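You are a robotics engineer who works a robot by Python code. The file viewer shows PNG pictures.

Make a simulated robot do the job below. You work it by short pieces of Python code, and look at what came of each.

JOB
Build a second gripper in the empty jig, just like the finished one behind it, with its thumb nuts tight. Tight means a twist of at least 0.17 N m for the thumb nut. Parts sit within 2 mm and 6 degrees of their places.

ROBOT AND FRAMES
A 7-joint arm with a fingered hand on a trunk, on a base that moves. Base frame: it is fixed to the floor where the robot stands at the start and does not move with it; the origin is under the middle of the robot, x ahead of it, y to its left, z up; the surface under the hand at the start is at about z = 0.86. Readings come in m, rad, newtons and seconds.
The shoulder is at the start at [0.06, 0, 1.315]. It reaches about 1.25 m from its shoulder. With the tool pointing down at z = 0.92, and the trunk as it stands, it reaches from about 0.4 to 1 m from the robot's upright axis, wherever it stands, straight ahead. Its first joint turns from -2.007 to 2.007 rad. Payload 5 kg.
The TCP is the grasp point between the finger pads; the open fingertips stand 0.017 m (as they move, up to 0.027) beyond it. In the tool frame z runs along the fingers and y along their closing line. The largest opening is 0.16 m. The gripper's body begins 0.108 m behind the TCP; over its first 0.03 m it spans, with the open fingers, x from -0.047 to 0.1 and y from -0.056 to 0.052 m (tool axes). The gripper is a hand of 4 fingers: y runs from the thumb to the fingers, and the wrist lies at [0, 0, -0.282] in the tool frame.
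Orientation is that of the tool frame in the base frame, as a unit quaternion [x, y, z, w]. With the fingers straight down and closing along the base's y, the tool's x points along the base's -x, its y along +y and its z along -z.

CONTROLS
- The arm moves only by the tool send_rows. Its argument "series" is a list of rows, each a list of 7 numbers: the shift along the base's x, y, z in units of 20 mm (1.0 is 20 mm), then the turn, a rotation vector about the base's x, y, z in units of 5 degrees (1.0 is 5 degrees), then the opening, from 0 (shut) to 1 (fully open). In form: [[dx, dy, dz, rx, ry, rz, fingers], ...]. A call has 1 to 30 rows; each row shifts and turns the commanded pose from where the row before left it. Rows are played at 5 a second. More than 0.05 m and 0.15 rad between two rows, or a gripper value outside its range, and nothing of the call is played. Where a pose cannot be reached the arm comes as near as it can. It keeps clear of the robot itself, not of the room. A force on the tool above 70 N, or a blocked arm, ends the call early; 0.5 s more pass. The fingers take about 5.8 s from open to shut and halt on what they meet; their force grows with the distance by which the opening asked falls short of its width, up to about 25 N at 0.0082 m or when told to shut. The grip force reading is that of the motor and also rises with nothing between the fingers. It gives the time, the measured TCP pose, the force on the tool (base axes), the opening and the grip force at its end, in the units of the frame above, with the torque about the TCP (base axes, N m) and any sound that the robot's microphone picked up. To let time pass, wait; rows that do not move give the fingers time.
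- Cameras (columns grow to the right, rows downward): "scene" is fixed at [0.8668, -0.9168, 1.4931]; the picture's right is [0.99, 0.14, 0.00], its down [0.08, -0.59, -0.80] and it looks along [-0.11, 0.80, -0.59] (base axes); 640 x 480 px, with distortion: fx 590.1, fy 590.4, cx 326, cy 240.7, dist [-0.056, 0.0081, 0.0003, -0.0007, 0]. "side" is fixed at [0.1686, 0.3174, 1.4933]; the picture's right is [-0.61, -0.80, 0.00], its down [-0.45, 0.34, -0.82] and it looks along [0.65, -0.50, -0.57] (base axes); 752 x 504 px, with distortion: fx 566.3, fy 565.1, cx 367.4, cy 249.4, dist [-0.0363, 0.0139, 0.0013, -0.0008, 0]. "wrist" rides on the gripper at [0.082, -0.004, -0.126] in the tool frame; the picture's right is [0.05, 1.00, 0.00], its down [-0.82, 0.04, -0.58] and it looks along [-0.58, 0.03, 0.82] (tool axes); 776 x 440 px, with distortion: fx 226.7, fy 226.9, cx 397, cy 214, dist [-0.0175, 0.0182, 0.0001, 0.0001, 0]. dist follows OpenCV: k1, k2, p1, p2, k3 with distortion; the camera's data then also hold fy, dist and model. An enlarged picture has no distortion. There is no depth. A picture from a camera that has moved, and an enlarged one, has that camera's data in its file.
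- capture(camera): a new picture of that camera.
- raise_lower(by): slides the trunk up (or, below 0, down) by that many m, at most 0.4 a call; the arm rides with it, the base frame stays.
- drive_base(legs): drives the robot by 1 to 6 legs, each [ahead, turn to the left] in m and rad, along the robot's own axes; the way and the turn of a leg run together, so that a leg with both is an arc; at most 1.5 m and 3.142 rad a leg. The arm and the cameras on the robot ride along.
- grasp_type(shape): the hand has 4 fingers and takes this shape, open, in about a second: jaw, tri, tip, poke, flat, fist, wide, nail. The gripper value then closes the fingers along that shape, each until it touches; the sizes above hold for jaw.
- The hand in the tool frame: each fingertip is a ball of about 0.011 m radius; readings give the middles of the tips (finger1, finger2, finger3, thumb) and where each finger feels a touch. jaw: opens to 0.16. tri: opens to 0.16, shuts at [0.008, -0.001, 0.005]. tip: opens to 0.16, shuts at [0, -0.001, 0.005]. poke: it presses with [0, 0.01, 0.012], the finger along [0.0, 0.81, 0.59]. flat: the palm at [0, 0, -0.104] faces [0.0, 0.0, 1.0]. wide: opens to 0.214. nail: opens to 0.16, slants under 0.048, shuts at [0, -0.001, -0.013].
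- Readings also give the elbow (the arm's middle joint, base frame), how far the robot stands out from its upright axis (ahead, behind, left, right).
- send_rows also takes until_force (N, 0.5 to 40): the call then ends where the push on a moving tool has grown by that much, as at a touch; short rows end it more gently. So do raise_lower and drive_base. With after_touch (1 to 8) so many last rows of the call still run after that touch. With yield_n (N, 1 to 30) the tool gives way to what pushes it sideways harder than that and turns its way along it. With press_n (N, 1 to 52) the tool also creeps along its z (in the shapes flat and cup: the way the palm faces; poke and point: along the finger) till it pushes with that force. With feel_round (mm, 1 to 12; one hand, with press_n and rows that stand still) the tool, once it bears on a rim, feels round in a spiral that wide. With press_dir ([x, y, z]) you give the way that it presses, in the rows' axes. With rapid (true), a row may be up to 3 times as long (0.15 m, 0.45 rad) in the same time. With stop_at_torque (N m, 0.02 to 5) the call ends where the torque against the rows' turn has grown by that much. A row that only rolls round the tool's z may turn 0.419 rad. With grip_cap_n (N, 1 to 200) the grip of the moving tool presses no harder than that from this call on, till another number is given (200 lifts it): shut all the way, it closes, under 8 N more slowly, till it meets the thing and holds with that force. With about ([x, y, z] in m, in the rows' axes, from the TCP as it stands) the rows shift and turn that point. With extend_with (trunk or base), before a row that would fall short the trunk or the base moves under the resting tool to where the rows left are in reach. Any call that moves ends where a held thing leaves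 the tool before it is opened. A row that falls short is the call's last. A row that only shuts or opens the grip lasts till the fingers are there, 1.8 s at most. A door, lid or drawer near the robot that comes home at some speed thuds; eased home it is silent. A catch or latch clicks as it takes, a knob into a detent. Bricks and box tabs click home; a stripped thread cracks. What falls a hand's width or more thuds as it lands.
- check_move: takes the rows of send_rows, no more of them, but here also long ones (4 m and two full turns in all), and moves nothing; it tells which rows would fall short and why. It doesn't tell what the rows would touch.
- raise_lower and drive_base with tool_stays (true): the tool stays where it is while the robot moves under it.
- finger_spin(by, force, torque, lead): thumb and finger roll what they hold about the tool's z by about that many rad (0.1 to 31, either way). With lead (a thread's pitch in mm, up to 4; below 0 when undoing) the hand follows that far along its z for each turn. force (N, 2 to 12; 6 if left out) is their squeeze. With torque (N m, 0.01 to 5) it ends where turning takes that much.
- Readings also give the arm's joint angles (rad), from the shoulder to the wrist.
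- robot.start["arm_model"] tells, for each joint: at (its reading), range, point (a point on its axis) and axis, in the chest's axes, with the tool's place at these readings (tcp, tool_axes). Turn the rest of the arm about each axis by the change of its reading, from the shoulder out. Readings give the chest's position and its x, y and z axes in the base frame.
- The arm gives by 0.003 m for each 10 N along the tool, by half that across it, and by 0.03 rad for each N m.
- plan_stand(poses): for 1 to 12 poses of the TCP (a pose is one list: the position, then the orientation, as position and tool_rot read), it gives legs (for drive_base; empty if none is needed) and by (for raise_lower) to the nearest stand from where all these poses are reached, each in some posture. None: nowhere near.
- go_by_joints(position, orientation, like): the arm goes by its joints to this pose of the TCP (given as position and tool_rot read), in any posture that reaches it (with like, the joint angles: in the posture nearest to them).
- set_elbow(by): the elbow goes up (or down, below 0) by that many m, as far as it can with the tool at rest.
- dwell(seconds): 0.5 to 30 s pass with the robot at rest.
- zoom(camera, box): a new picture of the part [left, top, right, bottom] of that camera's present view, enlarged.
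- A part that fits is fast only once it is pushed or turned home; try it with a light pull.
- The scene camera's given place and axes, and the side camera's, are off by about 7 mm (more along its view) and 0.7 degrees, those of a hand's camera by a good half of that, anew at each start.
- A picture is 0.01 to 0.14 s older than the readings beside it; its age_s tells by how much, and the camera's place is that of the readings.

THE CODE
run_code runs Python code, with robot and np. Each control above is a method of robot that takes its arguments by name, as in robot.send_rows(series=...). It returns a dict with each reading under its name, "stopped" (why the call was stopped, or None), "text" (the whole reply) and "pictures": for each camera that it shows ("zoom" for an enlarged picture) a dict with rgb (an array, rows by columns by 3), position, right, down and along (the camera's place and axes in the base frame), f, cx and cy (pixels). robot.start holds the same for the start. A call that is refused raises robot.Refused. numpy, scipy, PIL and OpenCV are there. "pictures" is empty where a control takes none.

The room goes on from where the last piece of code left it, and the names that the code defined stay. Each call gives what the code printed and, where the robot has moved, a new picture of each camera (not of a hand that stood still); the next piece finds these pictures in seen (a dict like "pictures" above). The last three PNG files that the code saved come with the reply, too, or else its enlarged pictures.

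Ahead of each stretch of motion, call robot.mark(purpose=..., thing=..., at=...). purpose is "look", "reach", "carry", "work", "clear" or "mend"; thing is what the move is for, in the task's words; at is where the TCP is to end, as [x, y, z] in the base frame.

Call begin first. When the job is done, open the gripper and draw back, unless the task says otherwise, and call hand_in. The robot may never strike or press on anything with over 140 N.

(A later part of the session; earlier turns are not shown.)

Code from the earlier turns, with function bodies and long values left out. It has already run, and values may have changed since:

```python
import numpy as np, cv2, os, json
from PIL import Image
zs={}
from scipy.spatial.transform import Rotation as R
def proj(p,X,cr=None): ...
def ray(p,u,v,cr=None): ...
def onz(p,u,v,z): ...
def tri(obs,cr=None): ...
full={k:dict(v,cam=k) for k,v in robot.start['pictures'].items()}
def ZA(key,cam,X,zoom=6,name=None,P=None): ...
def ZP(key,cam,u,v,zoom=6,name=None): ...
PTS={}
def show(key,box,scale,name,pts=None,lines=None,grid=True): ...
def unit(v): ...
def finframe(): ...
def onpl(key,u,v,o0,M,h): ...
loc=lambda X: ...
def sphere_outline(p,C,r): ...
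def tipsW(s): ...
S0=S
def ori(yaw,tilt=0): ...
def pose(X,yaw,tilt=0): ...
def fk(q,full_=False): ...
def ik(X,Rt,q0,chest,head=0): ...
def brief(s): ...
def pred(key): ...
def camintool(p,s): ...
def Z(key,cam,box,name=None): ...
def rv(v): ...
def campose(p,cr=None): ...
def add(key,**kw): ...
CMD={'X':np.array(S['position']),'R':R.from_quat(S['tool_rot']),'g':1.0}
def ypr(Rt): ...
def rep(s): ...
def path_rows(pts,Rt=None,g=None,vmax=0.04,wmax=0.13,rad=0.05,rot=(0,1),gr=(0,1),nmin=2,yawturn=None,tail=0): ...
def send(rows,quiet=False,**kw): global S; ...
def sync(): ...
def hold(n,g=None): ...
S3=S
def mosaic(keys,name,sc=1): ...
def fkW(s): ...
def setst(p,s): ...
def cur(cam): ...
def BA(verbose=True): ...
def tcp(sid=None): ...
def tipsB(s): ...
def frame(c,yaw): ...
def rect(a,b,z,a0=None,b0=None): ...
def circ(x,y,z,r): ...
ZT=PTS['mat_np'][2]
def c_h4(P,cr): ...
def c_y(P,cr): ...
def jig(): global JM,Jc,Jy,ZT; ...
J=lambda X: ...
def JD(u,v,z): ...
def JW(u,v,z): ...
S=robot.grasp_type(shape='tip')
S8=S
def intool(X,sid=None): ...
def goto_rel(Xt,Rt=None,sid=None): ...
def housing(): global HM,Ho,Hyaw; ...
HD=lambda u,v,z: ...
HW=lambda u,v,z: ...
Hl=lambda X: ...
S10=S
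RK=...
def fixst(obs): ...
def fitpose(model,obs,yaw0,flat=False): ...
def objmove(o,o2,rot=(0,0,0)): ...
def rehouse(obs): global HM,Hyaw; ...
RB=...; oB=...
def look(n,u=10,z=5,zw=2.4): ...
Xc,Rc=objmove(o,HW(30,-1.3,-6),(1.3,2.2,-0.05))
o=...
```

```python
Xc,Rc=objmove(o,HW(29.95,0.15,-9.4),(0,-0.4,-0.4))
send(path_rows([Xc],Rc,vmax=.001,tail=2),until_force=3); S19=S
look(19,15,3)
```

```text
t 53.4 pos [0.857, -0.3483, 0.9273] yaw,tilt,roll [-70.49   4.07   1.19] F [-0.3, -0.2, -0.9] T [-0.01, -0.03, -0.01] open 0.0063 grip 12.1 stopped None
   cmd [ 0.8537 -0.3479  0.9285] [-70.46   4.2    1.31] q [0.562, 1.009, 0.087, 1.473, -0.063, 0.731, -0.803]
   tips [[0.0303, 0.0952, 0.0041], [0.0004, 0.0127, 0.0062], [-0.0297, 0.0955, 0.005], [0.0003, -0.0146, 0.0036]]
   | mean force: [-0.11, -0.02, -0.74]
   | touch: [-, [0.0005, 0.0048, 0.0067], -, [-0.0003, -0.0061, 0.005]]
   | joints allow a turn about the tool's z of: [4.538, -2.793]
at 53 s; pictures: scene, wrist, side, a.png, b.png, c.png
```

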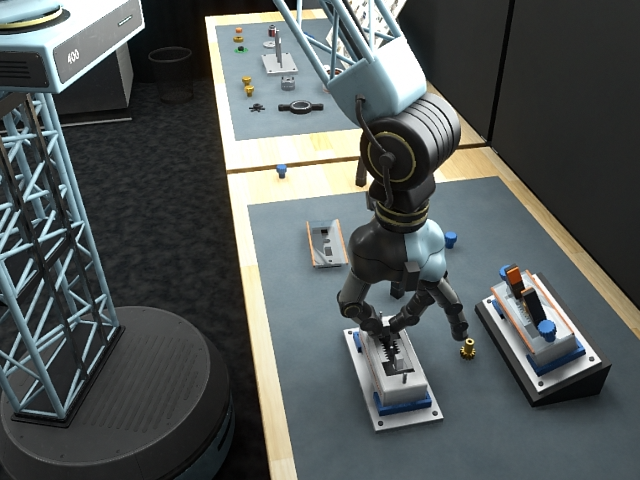

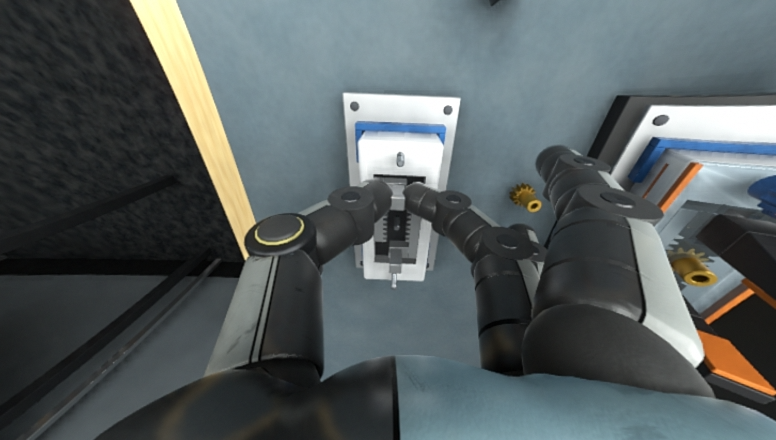

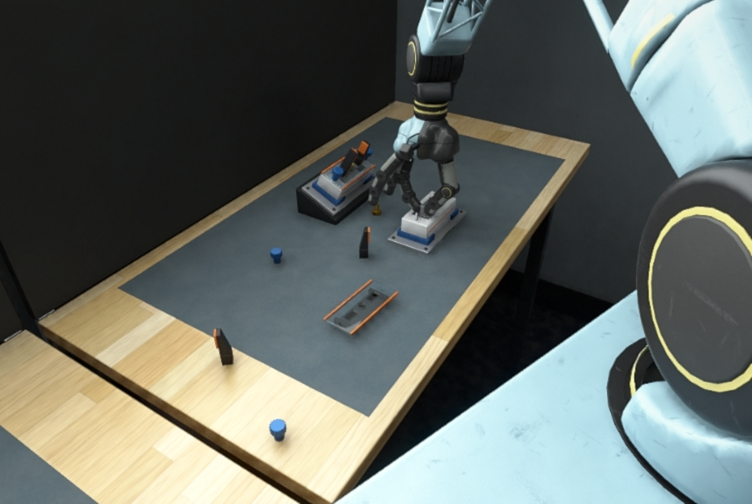

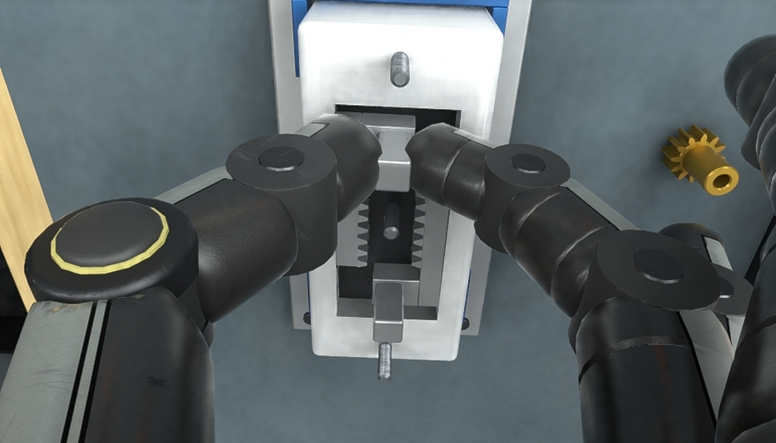

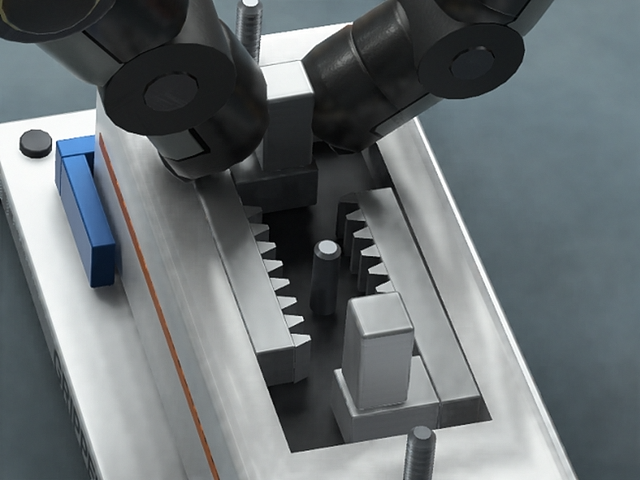

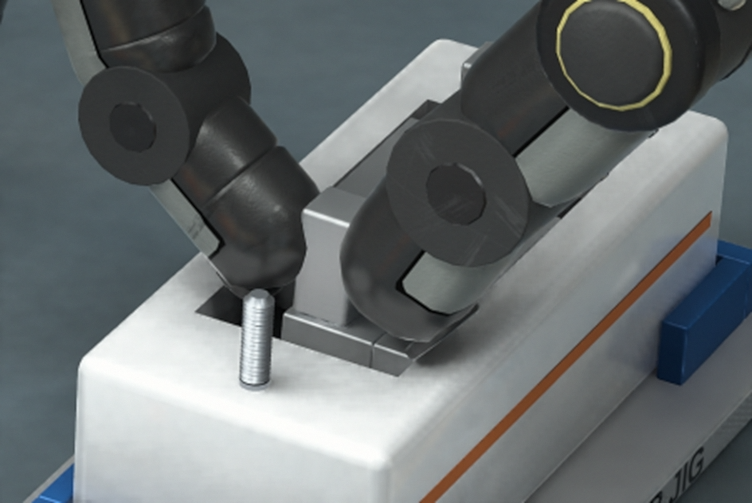

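```python
fixst({'w19':{'Na':(334,103),'Nb':(461.5,109.5),'Nc':(437.5,320),'Nd':(336,316),'NP':(391.3,233.5),'NA':(400,79.5),'NB':(384,375.5),'pinion':(722,180.5)}})
o,Rr=fitpose(RK,{'s19':dict(be_t=(256,353),re_t=(294,346.5),re_b=(293.5,382),hi_t=(318,173.5),hi_b=(316,205)),
 'd19':dict(bh_t=(414,360),rh_t=(373,344.5),ho_t=(284,315.5)),
 'w19':dict(post=(393.5,176.5),re_t=(358,266.5),ho_b=(416,115))},180)
show('s19',(230,170,510,460),3.2,'a',lines=[[o+Rr.apply(np.array([13.4+4.712*k,y,9.7])/1000) for y in (-7,-13)] for k in range(8)]+[[oB+RB.apply(np.array([13.4+4.712*k,y,9.7])/1000) for y in (-7,-13)] for k in range(8)]);
ZA('w19b','wrist',HW(-5,0,0),8)
show('w19b',(150,40,650,400),2,'b',lines=[[HW(2.356+4.712*k,y,-.3) for y in (-13,13)] for k in range(-4,4)]);
```

```text
station [-0.42 -0.88  1.1 ] [-0.02 -0.    0.01] res [ 0.1  0.9 -0.3 -0.  -0.4 -0.8  0.4 -0.9 -0.3  0.1  0.  -0.9  0.3  1.9 -0.   0.1]
u,v,z [29.75  0.03 -9.21] rot u,v [-0.94  0.05] yaw 180.04 sd [0.16 0.11 0.11 0.41 0.29 0.16] rms 0.86 max 2.1
at 53 s; pictures: a.png, b.png
```

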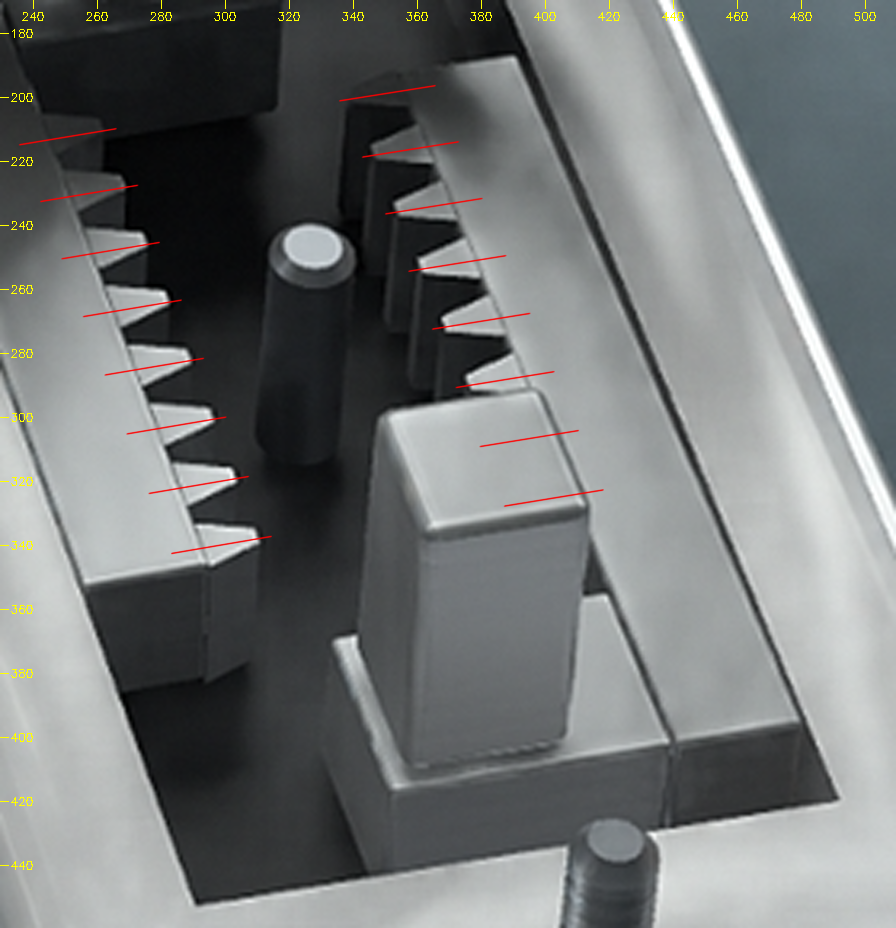

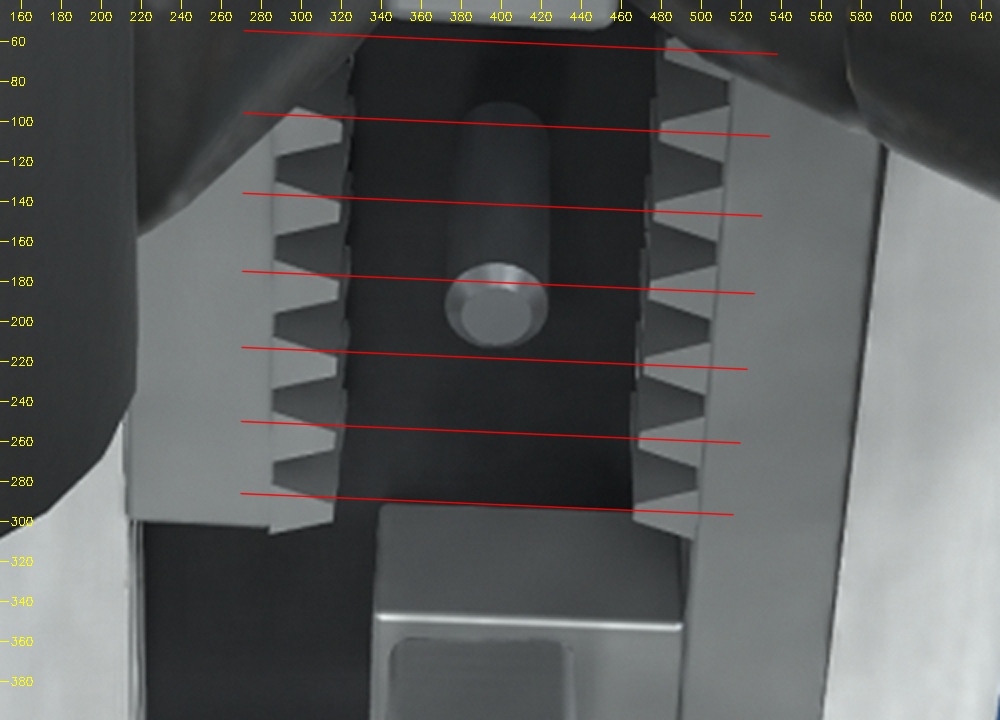

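```python
send(path_rows([CMD['X']+HD(.3,0.05,-.4)],nmin=2,tail=1),quiet=True)
robot.mark(purpose='clear',thing='second rack',at=HW(30,0,70).tolist())
send(hold(1,.020/.16)+hold(1,.020/.16)); S20=S
look(20,15,3)
```

```text
t 55.8 pos [0.8559, -0.3502, 0.9266] yaw,tilt,roll [-70.49   4.07   1.19] F [-0.6, -1.2, 0.4] T [-0.02, 0.03, -0.06] open 0.0202 grip 0.1 stopped None
   cmd [ 0.8535 -0.3476  0.9281] [-70.46   4.2    1.31] q [0.562, 1.009, 0.087, 1.473, -0.065, 0.73, -0.803]
   tips [[0.0303, 0.125, -0.0146], [0.0003, 0.0177, 0.0066], [-0.03, 0.1243, -0.0142], [-0.0002, -0.0227, 0.0037]]
   | mean force: [0.32, 0.29, 0.31]
   | touch: [-, -, -, [-0.0083, -0.0258, 0.0188]]
   | joints allow a turn about the tool's z of: [4.538, -2.793]
at 56 s; pictures: scene, wrist, side, a.png, b.png, c.png
```

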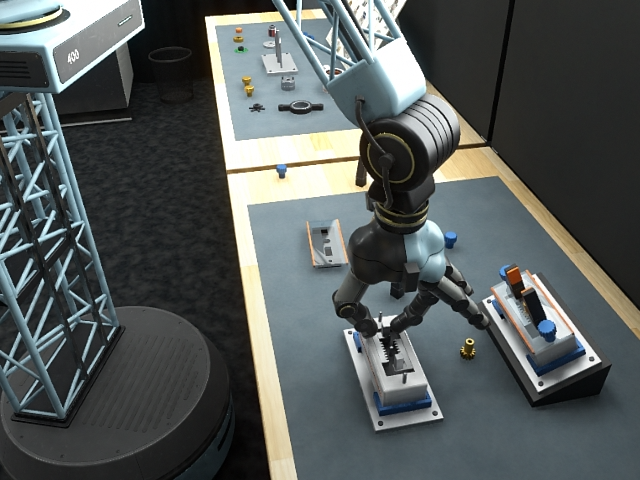

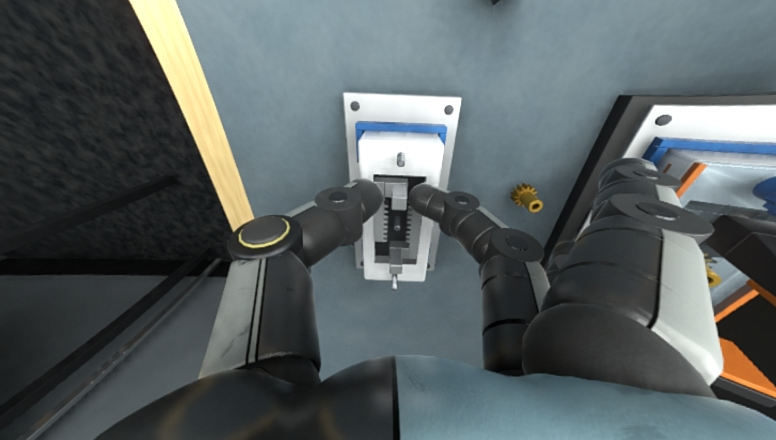

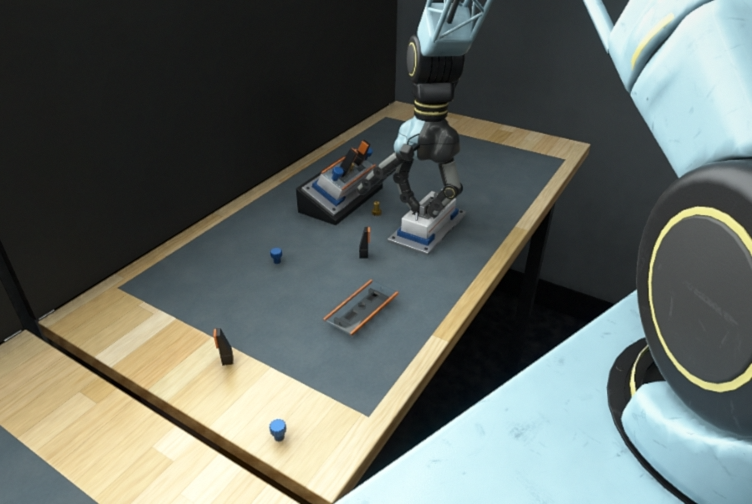

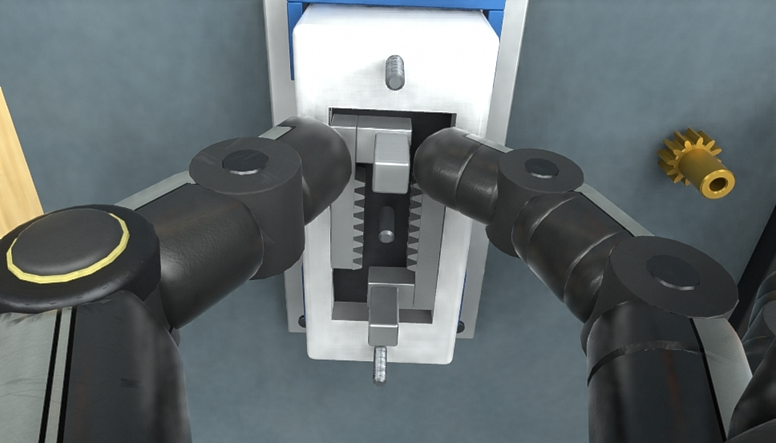

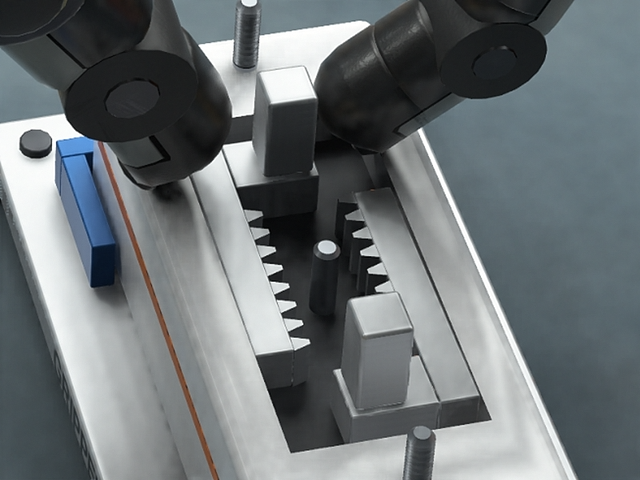

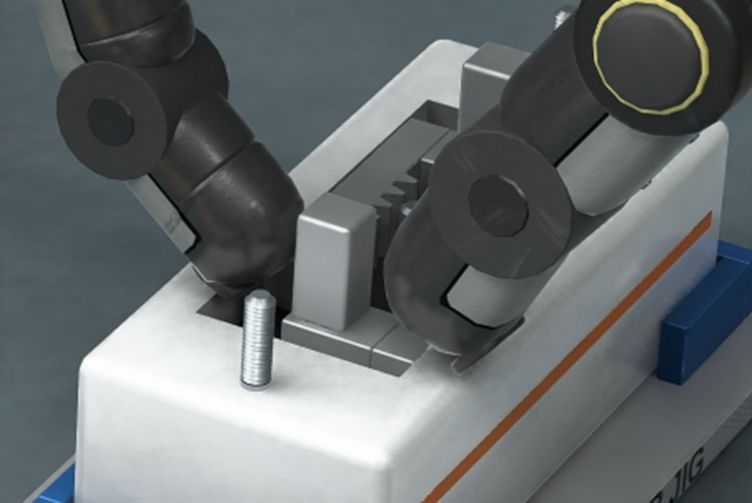

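```python
fixst({'w20':{'Na':(328.5,107),'Nb':(456.5,113.5),'Nc':(432.5,324.5),'Nd':(331,320),'NP':(386.3,237),'NA':(394.5,82.5),'NB':(379,379.5),'pinion':(717.5,184.5)}})
def rectify(key,c,M,half,res):
    "view from above: +axis0 up, +axis1 left"
    hu,hv=half; us=np.arange(hu,-hu-1e-9,-res); vs=np.arange(hv,-hv-1e-9,-res); Uu,Vv=np.meshgrid(us,vs,indexing='ij')
    X=np.array(c)+(np.c_[Uu.ravel(),Vv.ravel(),0*Uu.ravel()]/1000)@M.T; uv=proj(zs[key],X).reshape(*Uu.shape,2).astype(np.float32)
    return cv2.remap(np.ascontiguousarray(zs[key]['rgb']),uv[...,0],uv[...,1],cv2.INTER_CUBIC),us,vs
ZA('w20b','wrist',HW(-3,0,0),6); ZA('s20b','scene',HW(0,0,0),10)
print('pin',proj(zs['w20b'],PTS['NP']),proj(zs['s20b'],PTS['NP']))
def phases(key,z,ur=(-9.424,9.424)):
    im,us,vs=rectify(key,HW(0,0,z),HM,(20,21),.05); g=im.astype(float).mean(2); out=[]
    for sg in (1,-1):
        pr=g[:,(sg*vs>8.6)&(sg*vs<10.2)].mean(1); m=(us>=ur[0])&(us<ur[1]); pr=pr[m]; pr=pr-np.polyval(np.polyfit(us[m],pr,1),us[m])
        out.append(np.angle(np.sum(pr*np.exp(2j*np.pi*(us[m]-2.356)/4.712)))/2/np.pi*4.712)
    return np.round(out,2),im
for z in (-.5,-.3,0): print(z,phases('w20b',z)[0],phases('s20b',z,(-2.356,11.78))[0])
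Image.fromarray(np.hstack([phases('w20b',-.3)[1],phases('s20b',-.3)[1]])).save('a.png')
def gearphase(key,c,M,sector=None,r=(8.3,9.8)):
    th=np.radians(np.arange(0,360,.5)); rr=np.linspace(*r,6); X=np.array(c)+(np.c_[np.outer(rr,np.cos(th)).ravel(),np.outer(rr,np.sin(th)).ravel(),np.zeros(6*720)]/1000)@M.T
    uv=proj(zs[key],X).reshape(6,720,2).astype(np.float32); g=cv2.remap(zs[key]['rgb'][...,0].astype(np.float32),uv[...,0],uv[...,1],cv2.INTER_LINEAR).mean(0)
    d=(campose(zs[key])[0]-c)@M; a0=np.arctan2(d[1],d[0]) if sector is None else np.radians(sector[0]); hw=np.radians(90 if sector is None else sector[1])
    m=np.abs((th-a0+np.pi)%(2*np.pi)-np.pi)<hw; return round(np.degrees(np.angle(np.sum((g[m]-g[m].mean())*np.exp(12j*th[m]))))/12,2)
pc=PTS['pinion'].copy(); print('pinion',Hl(pc),pc[2]-ZT); pc[2]=ZT+.0095
print([gearphase(k,pc,HM) for k in ['w7_p','p_sc','p_w','w10']])
Image.fromarray(np.hstack([rectify(k,pc,HM,(14,14),.06)[0] for k in ['w7_p','p_sc']])).save('b.png')
Image.fromarray(zs['w20b']['rgb']).save('c.png')
Fo,FM=finframe()
for n,L in {'ftop+':(24,8,107),'ftop-':(-24,8,107),'cover edge':(0,29,43),'nut':(56,11,69),'plate':(0,45,-2)}.items(): X=Fo+FM@np.array(L)/1000; print(n,Hl(X)[:2],round(X[2],4))
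```

```text
station [0.21 0.37 0.76] [-0.01  0.01 -0.01] res [ 0.3  0.6 -0.1 -0.4 -0.6 -1.4 -0.  -1.  -0.5  0.5  0.6 -0.2  0.   2.   0.1 -0.2]
pin [385.4953 222.8633] [325.7491 210.2114]
-0.5 [-0.34  0.07] [-0.    0.39]
-0.3 [-0.21  0.2 ] [-0.17  0.22]
0 [-0.01  0.4 ] [-0.43 -0.03]
pinion [  11.41 -118.12  -20.33] 0.027905393779975918
[np.float64(3.52), np.float64(4.03), np.float64(3.07), np.float64(4.17)]
ftop+ [  25.71 -157.27] 0.9984
ftop- [ -22.29 -157.62] 0.9984
cover edge [   1.71 -166.26] 0.9316
nut [  57.78 -170.8 ] 0.9628
plate [   1.71 -171.35] 0.8841
at 56 s; pictures: a.png, b.png, c.png
```

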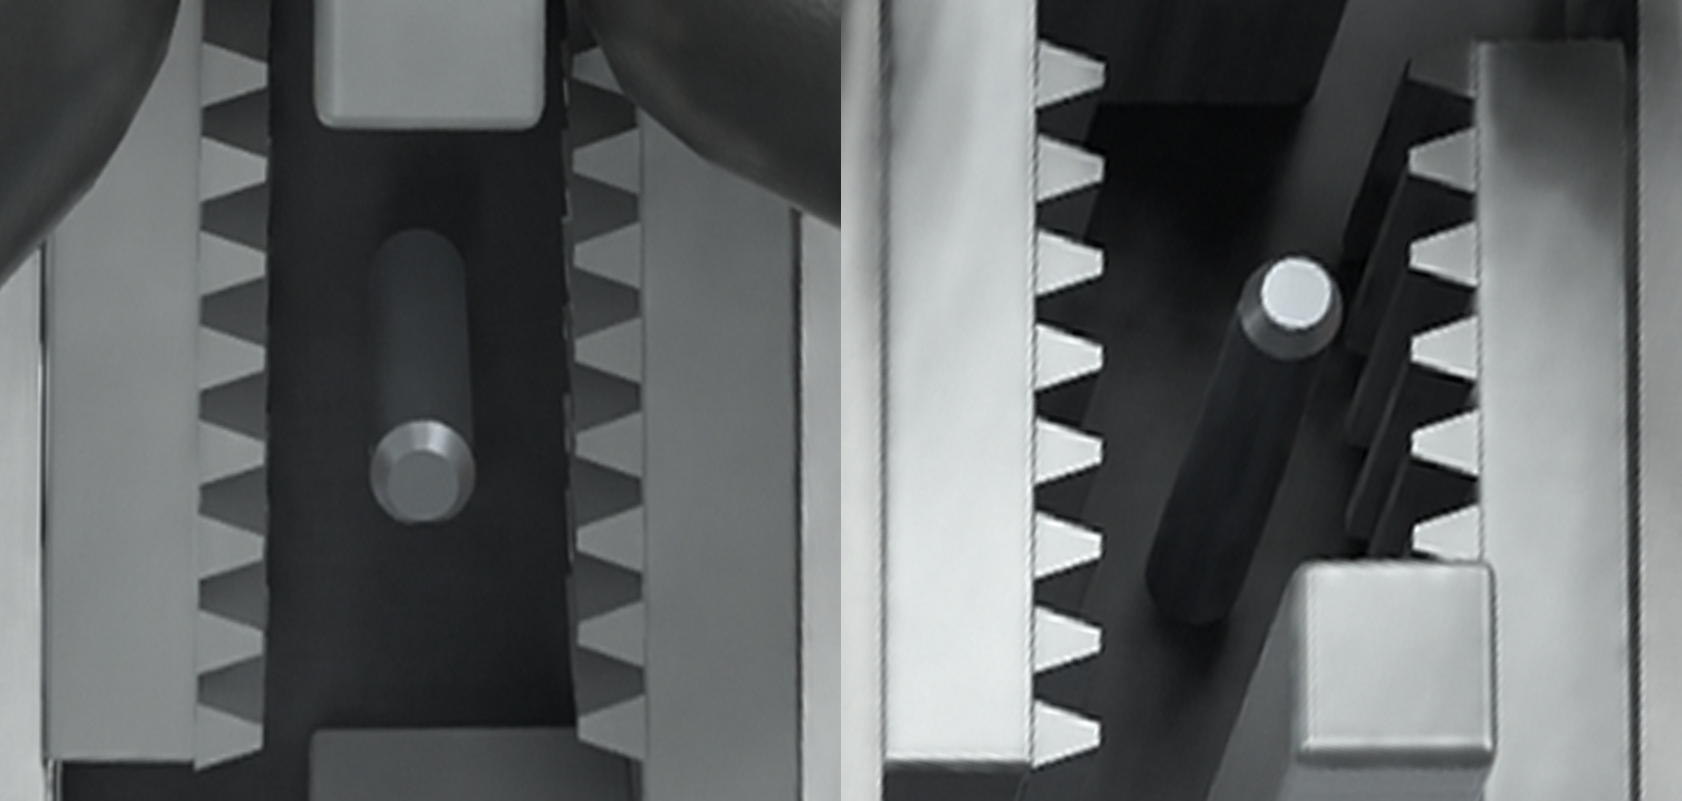

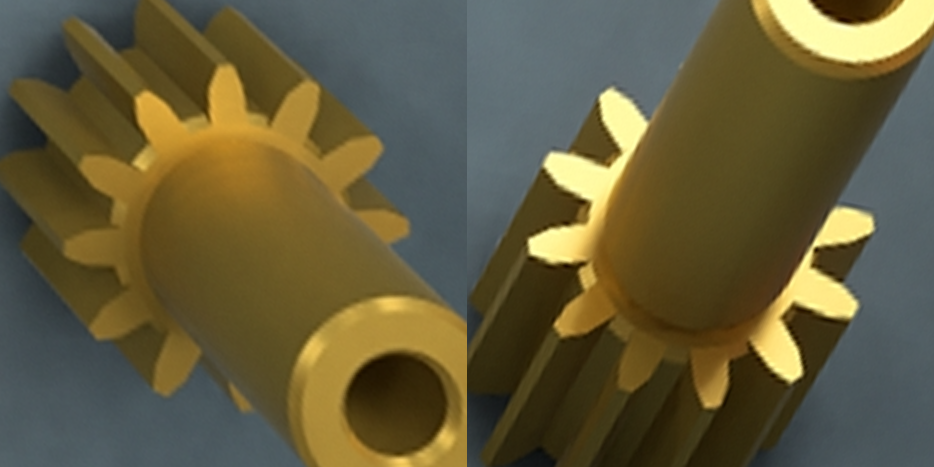

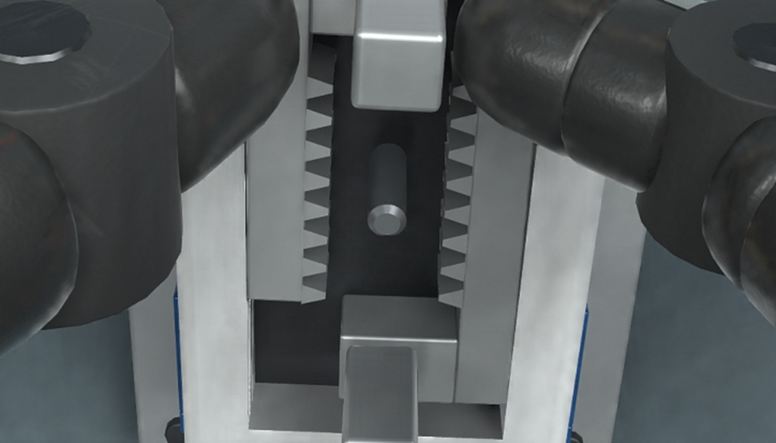

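```python
def rayfull(cam,u,v):
    p=full[cam]; K=np.array([[p['f'],0,p['cx']],[0,p['fy'],p['cy']],[0,0,1]]); x,y=cv2.undistortPoints(np.array([[[u,v]]],float),K,np.array(p['dist']))[0,0]
    o,M=campose(p); return o,unit(M@[x,y,1])
def tritool(L):
    A=np.zeros((3,3)); b=np.zeros(3); rs=[]
    for s,cam,uv in L:
        o,d=rayfull(cam,*uv); Ri=R.from_quat(s['tool_rot']).inv(); o=Ri.apply(o-s['position']); d=Ri.apply(d); P=np.eye(3)-np.outer(d,d); A+=P; b+=P@o; rs.append((o,P))
    X=np.linalg.solve(A,b); return X,[round(np.linalg.norm(P@(X-o))*1000,1) for o,P in rs]
print('box',tritool([(S10,'scene',(426,290)),(S8,'side',(340,226)),(S3,'scene',(470,73))]))
print('box outer low',tritool([(S10,'scene',(427,303)),(S8,'side',(346,235)),(S3,'scene',(472,83)),(S0,'scene',(346,19))]))
print(S8['pictures'].keys())
# gripper finger f2
for n,o in {'top a':{'f2_sc':(149,228),'w7_f2':(462,89)},'top b':{'f2_sc':(200,258),'w7_f2':(511,279)},'top c':{'f2_sc':(184,268),'w7_f2':(452,318)},'top d':{'f2_sc':(133,238),'w7_f2':(397,130)},
 'bot front':{'f2_sc':(167,447),'w7_f2':(304,317)},'bot left':{'f2_sc':(120,417),'w7_f2':(261,181),'j_si':(133,430)},'bot back':{'j_si':(83,429),'f2_w':(534,170)},'seam right':{'f2_sc':(213,362),'f2_w':(556,210)},'seam front':{'f2_sc':(171,390),'w7_f2':(346,318)}}.items():
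    X,e=tri(o); print(n,X,Hl(X)[:2],round((X[2]-ZT)*1000,1),np.round(e,2))
ZA('hb','scene',tcp()[0]+[0,0,.12],3,'a')
```

```text
box (array([-0.0602, -0.0001, -0.1438]), [np.float64(2.3), np.float64(1.6), np.float64(3.0)])
box outer low (array([-0.0647, -0.0016, -0.1263]), [np.float64(6.1), np.float64(4.9), np.float64(3.7), np.float64(4.3)])
dict_keys([])
top a [ 0.8616 -0.2097  0.9218] [161.06 -51.78] 61.2 [0.13 0.13]
top b [ 0.8749 -0.2197  0.9214] [147.16 -60.95] 60.8 [0.04 0.04]
top c [ 0.8712 -0.2247  0.9218] [143.71 -55.73] 61.2 [0.06 0.06]
top d [ 0.8577 -0.2146  0.922 ] [157.76 -46.47] 61.4 [0.07 0.07]
bot front [ 0.8706 -0.2248  0.8609] [143.83 -55.19] 0.3 [0.14 0.14]
bot left [ 0.8578 -0.2149  0.861 ] [157.46 -46.46] 0.5 [0.07 0.08 0.07]
bot back [ 0.8688 -0.2113  0.8535] [157.1  -58.08] -7.1 [7.45 7.45]
seam right [ 0.8779 -0.2025  0.8698] [162.25 -69.59] 9.2 [3.83 3.83]
seam front [ 0.8707 -0.2248  0.8809] [143.77 -55.28] 20.3 [0.23 0.23]
at 56 s; pictures: a.png
```

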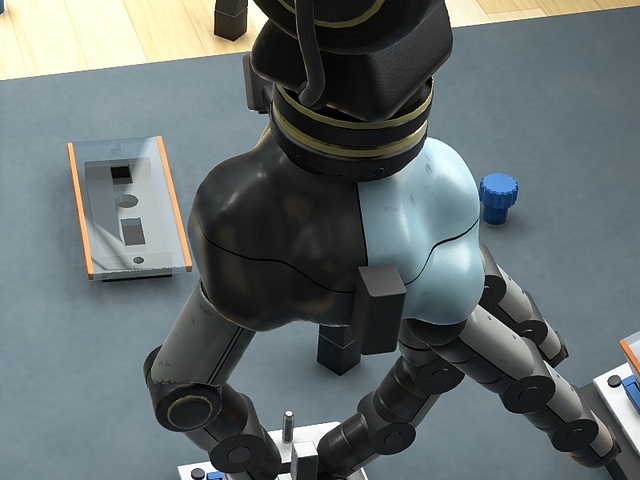

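```python
from scipy.spatial import cKDTree
def seg(a,b,r,n=7): return [(*(np.array(a)+(np.array(b)-np.array(a))*t),r) for t in np.linspace(0,1,n)]
def handmodel(kind='tip',op=20):
    H=[]; h=op/2
    for x in (-30,30):
        if kind=='tip': H+=seg((x,45,-105),(x,125,-14),12.5,14)+seg((x,85,-50),(x,95,4),11.5)
        else: H+=seg((x,45,-105),(x,52+h*.6,-50),13)+seg((x,52+h*.6,-50),(x,h+11,6),12)
    H+=seg((0,45,-105),(0,52+h*.6,-50),13)+seg((0,52+h*.6,-50),(0,h+11,6),12)+seg((0,-42,-105),(0,-48-h*.6,-45),16)+seg((0,-48-h*.6,-45),(0,-h-13,4),14)
    H+=[(x,y,z,15) for x in np.linspace(-35,35,6) for y in np.linspace(-42,42,7) for z in (-118,-135,-152)]+seg((-62,0,-160),(-62,0,-132),12,3)+[(92,-4,-138,26)]
    return np.array(H)/1000
def boxpts(o,M,lo,hi,st=4):
    g=np.stack(np.meshgrid(*[np.linspace(a,b,max(2,int((b-a)/st)+1)) for a,b in zip(lo,hi)]),-1).reshape(-1,3); return np.array(o)+g/1000@M.T
OB={'finished':np.vstack([boxpts(Fo,FM,(-96,-51,-22),(96,51,-2)),boxpts(Fo,FM,(-71,-35,-2),(71,35,10)),boxpts(Fo,FM,(-65,-29,0),(65,29,43)),boxpts(Fo,FM,(19,-9,43),(38,9,107)),boxpts(Fo,FM,(-38,-9,43),(-19,9,107)),boxpts(Fo,FM,(45,-11,43),(67,11,70)),boxpts(Fo,FM,(-67,-11,43),(-45,11,70))]),
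 'f2':boxpts([*HW(155,-57.6,0)[:2],ZT],R.from_euler('z',52.5,degrees=True).as_matrix(),(-11,-8.5,0),(8.5,8.5,62)),
 'work':np.vstack([boxpts(Ho,HM,(-65,-29,-40),(65,29,0))]+[boxpts(Ho,HM,(u-w,-w,0),(u+w,w,h)) for u,w,h in [(30,5,20),(-30,5,20),(56,2.5,17),(-56,2.5,17)]])}
def clearance(rows,H,obs=None,verbose=False):
    X,Rt=CMD['X']+(np.array(S['position'])-CMD['X']),CMD['R']; trees={k:cKDTree(OB[k]) for k in (obs or OB)}; out=[]
    for r in rows:
        for _ in range(3):
            X=X+np.array(r[:3])*.02/3; Rt=R.from_rotvec(np.radians(np.array(r[3:6])*5/3))*Rt; C=X+Rt.apply(H[:,:3])
            out.append([(t.query(C)[0]-H[:,3]).min()*1000 for t in trees.values()]+[(C[:,2]-H[:,3]-ZT).min()*1000])
    out=np.array(out).reshape(len(rows),3,-1).min(1)
    for k,c in zip(list(trees)+['table'],out.T): print(k,np.round(c).astype(int))
Rg=ori(17.3,-15); Gp=np.array([*PTS['pinion'][:2],ZT+.0232]); G=Gp-Rg.apply([0,-.0007,.005])
off=tcp()[0]-CMD['X']; X=CMD['X'].copy(); zt=Rg.apply([0,0,1]); T_=G-off-zt*.025
rows=path_rows([X+[0,0,.05],X+HD(-5,-25,70),T_-zt*.075,T_],Rg,g=0.024/.16,rot=(.12,.62),rad=.03,tail=1)
print(len(rows),robot.check_move(series=rows)['text']); clearance(rows+[[*(zt*1.25),0,0,0,0]],handmodel())
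```

```text
18 every row is in reach
fingertips at the last pose, as now bent (base frame): [[0.898, -0.219, 0.92], [0.963, -0.312, 0.907], [0.954, -0.203, 0.935], [0.974, -0.351, 0.909]]
finished [31 32 20 13 11 14 25 38 42 48 55 59 62 62 42 35 30 30  8]
f2 [80 80 75 70 67 65 62 60 57 55 53 51 50 46 24  6  6  7  8]
work [ 3  6 19 28 35 40 44 47 49 53 57 61 65 70 60 56 54 54 44]
table [ 51  66  82  93 101 106 110 112 112 112 110 108 106 100  67  42  29  29   5]
at 56 s; pictures: scene, wrist, side
```

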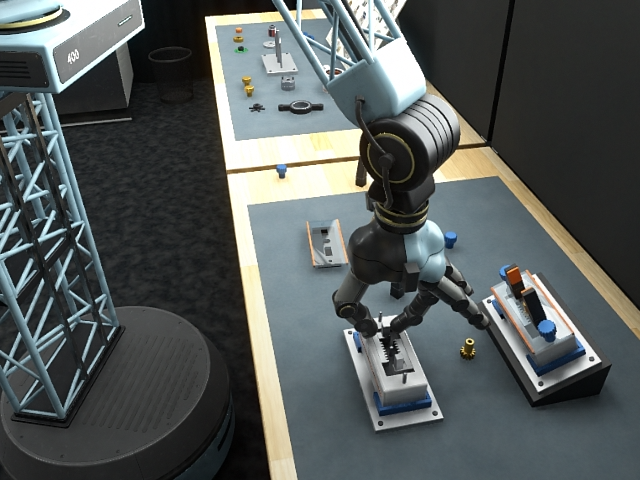

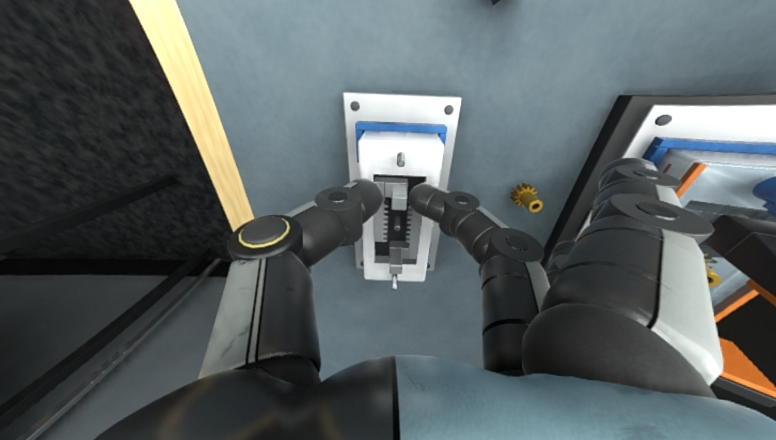

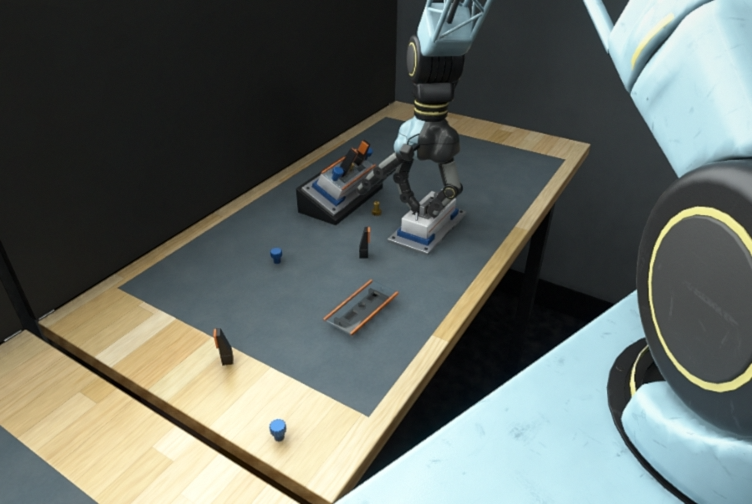

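```python
Hm=handmodel(); trees={k:cKDTree(OB[k]) for k in OB}
for tl in (-14,-16,-18):
    s=''
    for yw in (5,8,11,14,17):
        Rg=ori(yw,tl); G=Gp-Rg.apply([0,-.0007,.005]); res=[]
        for h in (0,.015,.03,.045):
            C=G+[0,0,h]+Rg.apply(Hm[:,:3]); res.append([(trees[k].query(C)[0]-Hm[:,3]).min()*1000 for k in ('finished','f2')]+[(C[:,2]-Hm[:,3]-ZT).min()*1000])
        C=G+Rg.apply(Hm[:,:3]); i=np.argmin(trees['finished'].query(C)[0]-Hm[:,3])
        s+=f' {yw}:{np.round(np.min(res,0)).astype(int)}{np.round(Hm[i,:3]*1000).astype(int)}'
    print(tl,s)
```

```text
-14  5:[-4 35  5][-30  95   4] 8:[-2 29  5][-30  95   4] 11:[ 0 24  5][-30  95   4] 14:[ 4 18  5][-30  95   4] 17:[ 8 13  5][-30  95   4]
-16  5:[-3 34  4][-30  95   4] 8:[-1 29  4][-30  95   4] 11:[ 1 23  4][-30  95   4] 14:[ 4 18  4][-30  95   4] 17:[ 8 12  4][-30  95   4]
-18  5:[-2 33  3][-30  95   4] 8:[ 0 28  3][-30  95   4] 11:[ 2 23  3][-30  95   4] 14:[ 5 17  3][-30  95   4] 17:[ 9 12  3][-30  95   4]
at 56 s; pictures: none, as the robot has not moved
```

```python
for o_ in [{'n2_si':(590,182),'n2_w':(135,222),'w2_F':(518,97)},{'n2_si':(577,147),'n2_w':(127,258),'w2_F':(508,127)}]:
    X,e=tri(o_); print(np.round((X-Fo)@FM*1000,1),Hl(X),e)
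OB['finished']=np.vstack([boxpts(Fo,FM,(-97,-52,-14),(97,52,-10)),boxpts(Fo,FM,(-91,-45,-10),(91,45,-2)),boxpts(Fo,FM,(-71,-35,-2),(71,35,10)),boxpts(Fo,FM,(-65,-29,0),(65,29,43)),boxpts(Fo,FM,(19,-9,43),(38,9,107)),boxpts(Fo,FM,(-38,-9,43),(-19,9,107)),boxpts(Fo,FM,(45,-11,43),(67,11,70)),boxpts(Fo,FM,(-67,-11,43),(-45,11,70))])
Rg=ori(16,-15); G=Gp-Rg.apply([0,-.0007,.005]); X=CMD['X'].copy(); T_=G-off+[0,0,.02]
rows=path_rows([X+[0,0,.03],X+HD(-3,10,65),T_+HD(0,12,85),T_],Rg,g=0.024/.16,rot=(.11,.62),rad=.03,tail=1)
print(len(rows),robot.check_move(series=rows)['text']); clearance(rows+[[0,0,-1,0,0,0,0]],handmodel())
```

```text
[94.6 55.5 -8.5] [  96.2  -164.03  -35.18] [np.float64(0.332457202819018), np.float64(0.723815656904378), np.float64(0.6819550465748139)]
[89.  44.2 -4. ] [  90.74 -172.29  -26.23] [np.float64(0.5136635438248347), np.float64(0.347118062258207), np.float64(0.47274895724948884)]
18 every row is in reach
fingertips at the last pose, as now bent (base frame): [[0.907, -0.216, 0.916], [0.969, -0.31, 0.903], [0.963, -0.201, 0.93], [0.98, -0.349, 0.905]]
finished [31 33 24 21 18 18 26 37 41 46 52 55 58 45 32 29 24 24 12]
f2 [80 80 75 72 70 67 64 60 57 55 54 54 54 53 26 13 13 14 14]
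work [ 3  6 20 31 40 45 47 48 50 53 58 64 72 80 68 63 60 60 44]
table [ 51  66  85  98 107 111 112 112 111 111 110 110 110 101  65  38  25  25   5]
at 56 s; pictures: scene, wrist, side
```

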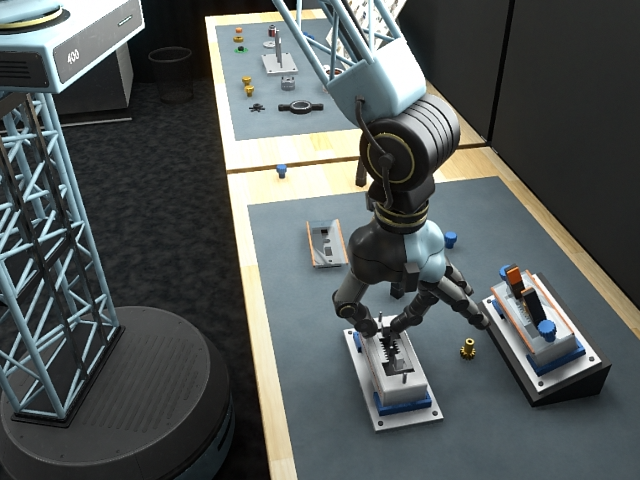

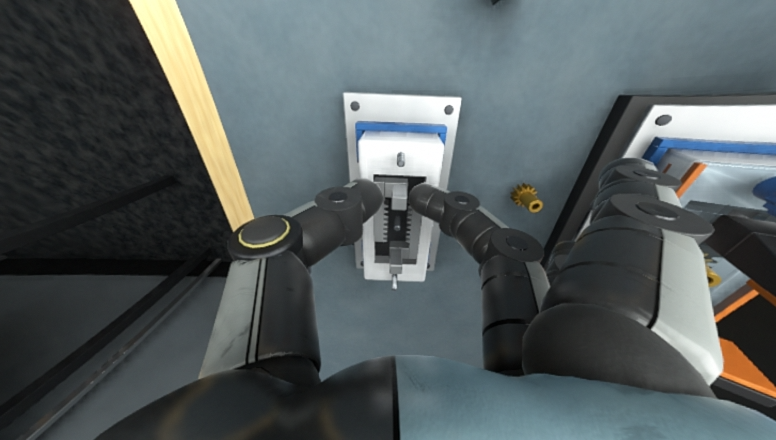

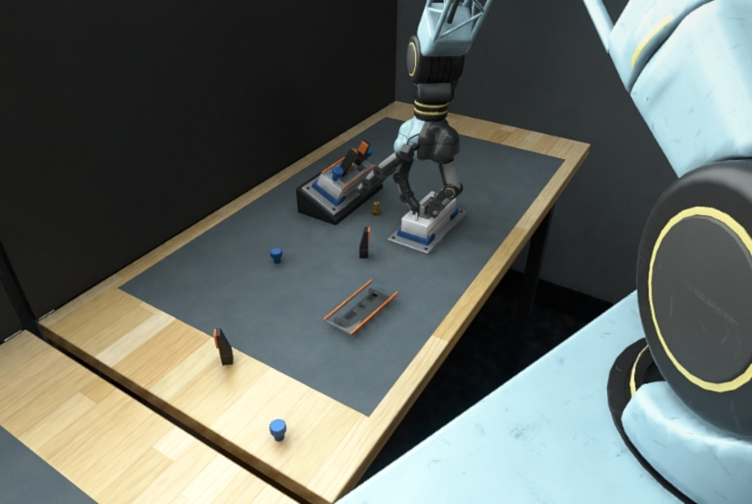

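```python
robot.mark(purpose='reach',thing='pinion',at=G.tolist())
rows=path_rows([X+[0,0,.03],X+HD(-3,10,65),T_+HD(0,8,85),T_],Rg,g=0.024/.16,rot=(.11,.60),rad=.03,vmax=.028,tail=1)
send(rows); S21=S
ZA('w21','wrist',PTS['pinion'],4,'a'); ZA('d21','side',PTS['pinion']+HD(50,0,30),4,'b'); ZA('s21','scene',PTS['pinion']+HD(30,0,50),2.5,'c')
pred('w21')
```

```text
t 60.3 pos [0.9732, -0.3276, 0.9091] yaw,tilt,roll [ 16.11 -15.08   0.05] F [-0.1, -0.3, -0.2] T [-0.02, 0.0, -0.05] open 0.0225 grip 0.1 stopped None
   cmd [ 0.9705 -0.3252  0.9098] [ 16. -15.   0.] q [0.764, 1.148, 0.497, 1.384, -0.515, 0.532, -2.004]
   tips [[0.0303, 0.125, -0.0146], [-0.0003, 0.0227, 0.0056], [-0.03, 0.1243, -0.0142], [0.0003, -0.0246, 0.0038]]
   | joints allow a turn about the tool's z of: [6.109, -1.222]
w21 {'pinion': (386.3, 220.2), 'fb_np': (702.5, 418.1), 'fb_nm': (2.9, 423.0)}
at 60 s; pictures: scene, wrist, side, a.png, b.png, c.png
```

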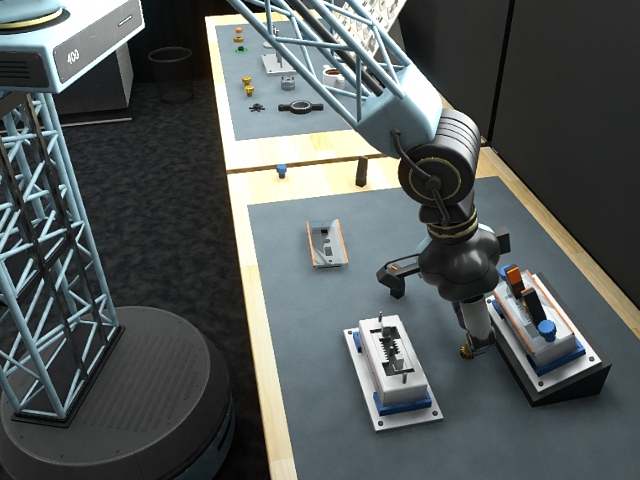

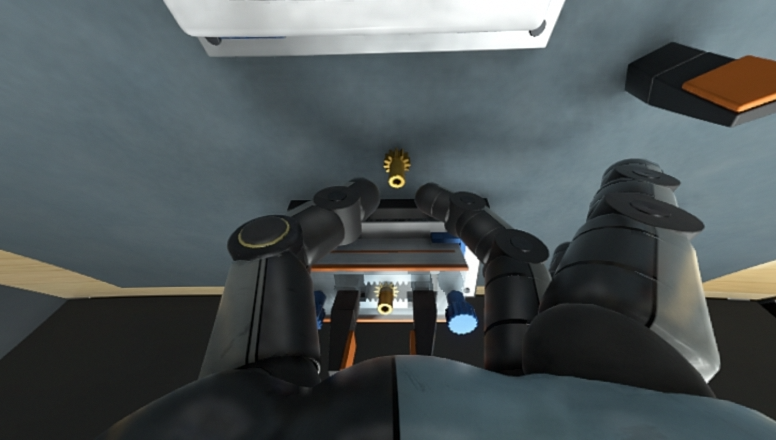

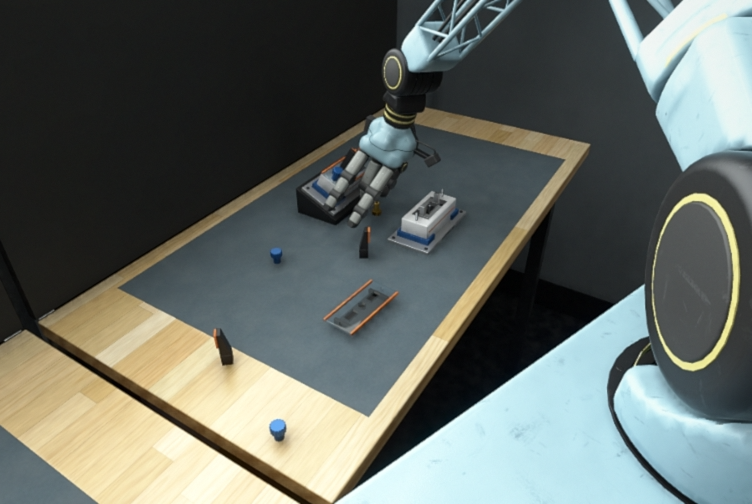

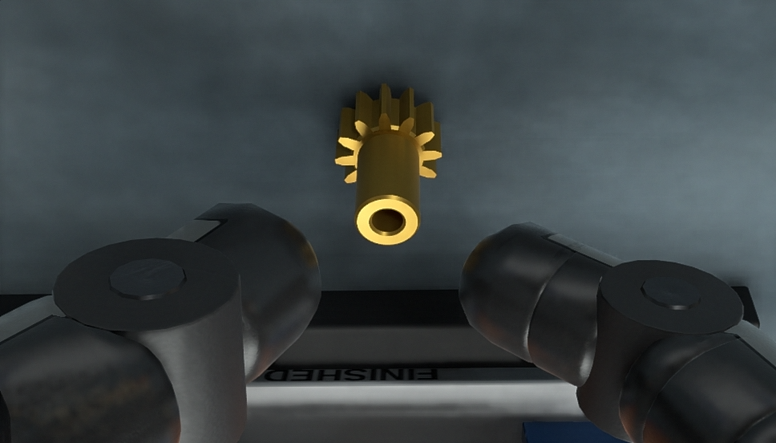

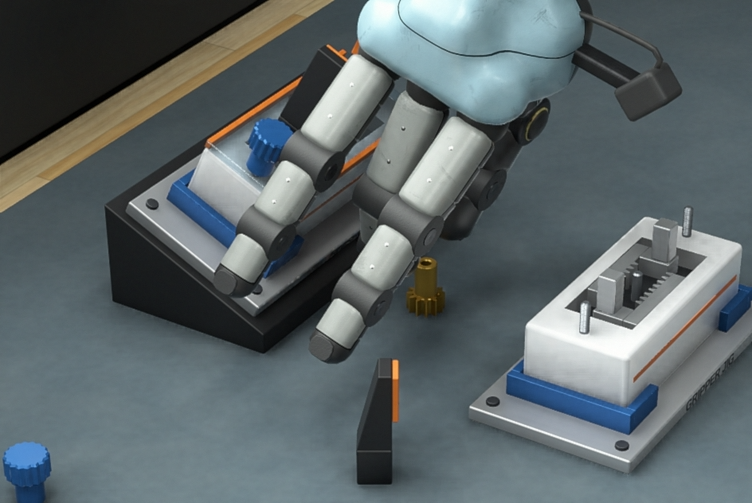

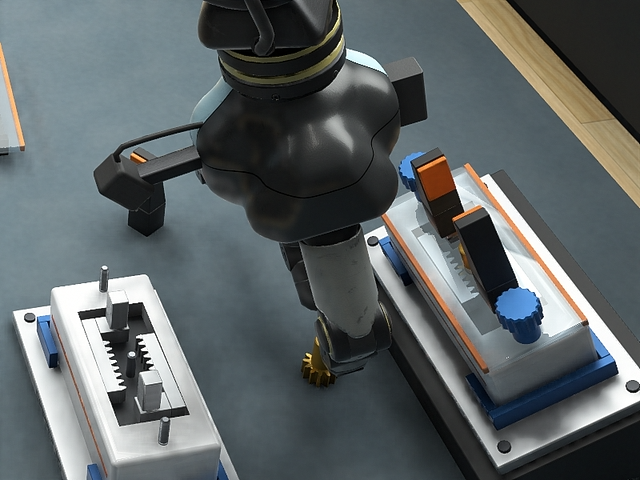

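```python
ZP('w21F','wrist',390,300,4,'b'); ZP('w21j','wrist',375,40,2)
fixst({'w21':{'pinion':(387.3,221.3)}})
Xc,Rc=goto_rel(G,Rg); print(Xc-CMD['X'])
send(path_rows([Xc+[0,0,.01],Xc],g=0.020/.16,vmax=.008,rad=.004,tail=1)); S22=S
ZA('w22','wrist',PTS['pinion'],4,'a'); pred('w22'); print(intool(Gp))
```

```text
station [-0.08 -0.21 -0.13] [-0.  0. -0.] res [-0. -0.]
[-0.0007 -0.0003 -0.0196]
t 61.8 pos [0.9723, -0.3276, 0.8887] yaw,tilt,roll [ 16.11 -15.08   0.05] F [-0.7, 0.0, -0.5] T [0.03, 0.05, 0.01] open 0.0203 grip 0.0 stopped None
   cmd [ 0.9699 -0.3255  0.8902] [ 16. -15.   0.] q [0.759, 1.176, 0.487, 1.375, -0.522, 0.513, -2.004]
   tips [[0.0303, 0.125, -0.0146], [0.0006, 0.0206, 0.0058], [-0.0294, 0.125, -0.0149], [0.0, -0.0227, 0.0035]]
   | joints allow a turn about the tool's z of: [6.109, -1.222]
w22 {'pinion': (386.6, 222.5), 'fb_np': (722.1, 412.6)}
[-0.0007 -0.0013  0.0053]
at 62 s; pictures: scene, wrist, side, b.png, a.png
```

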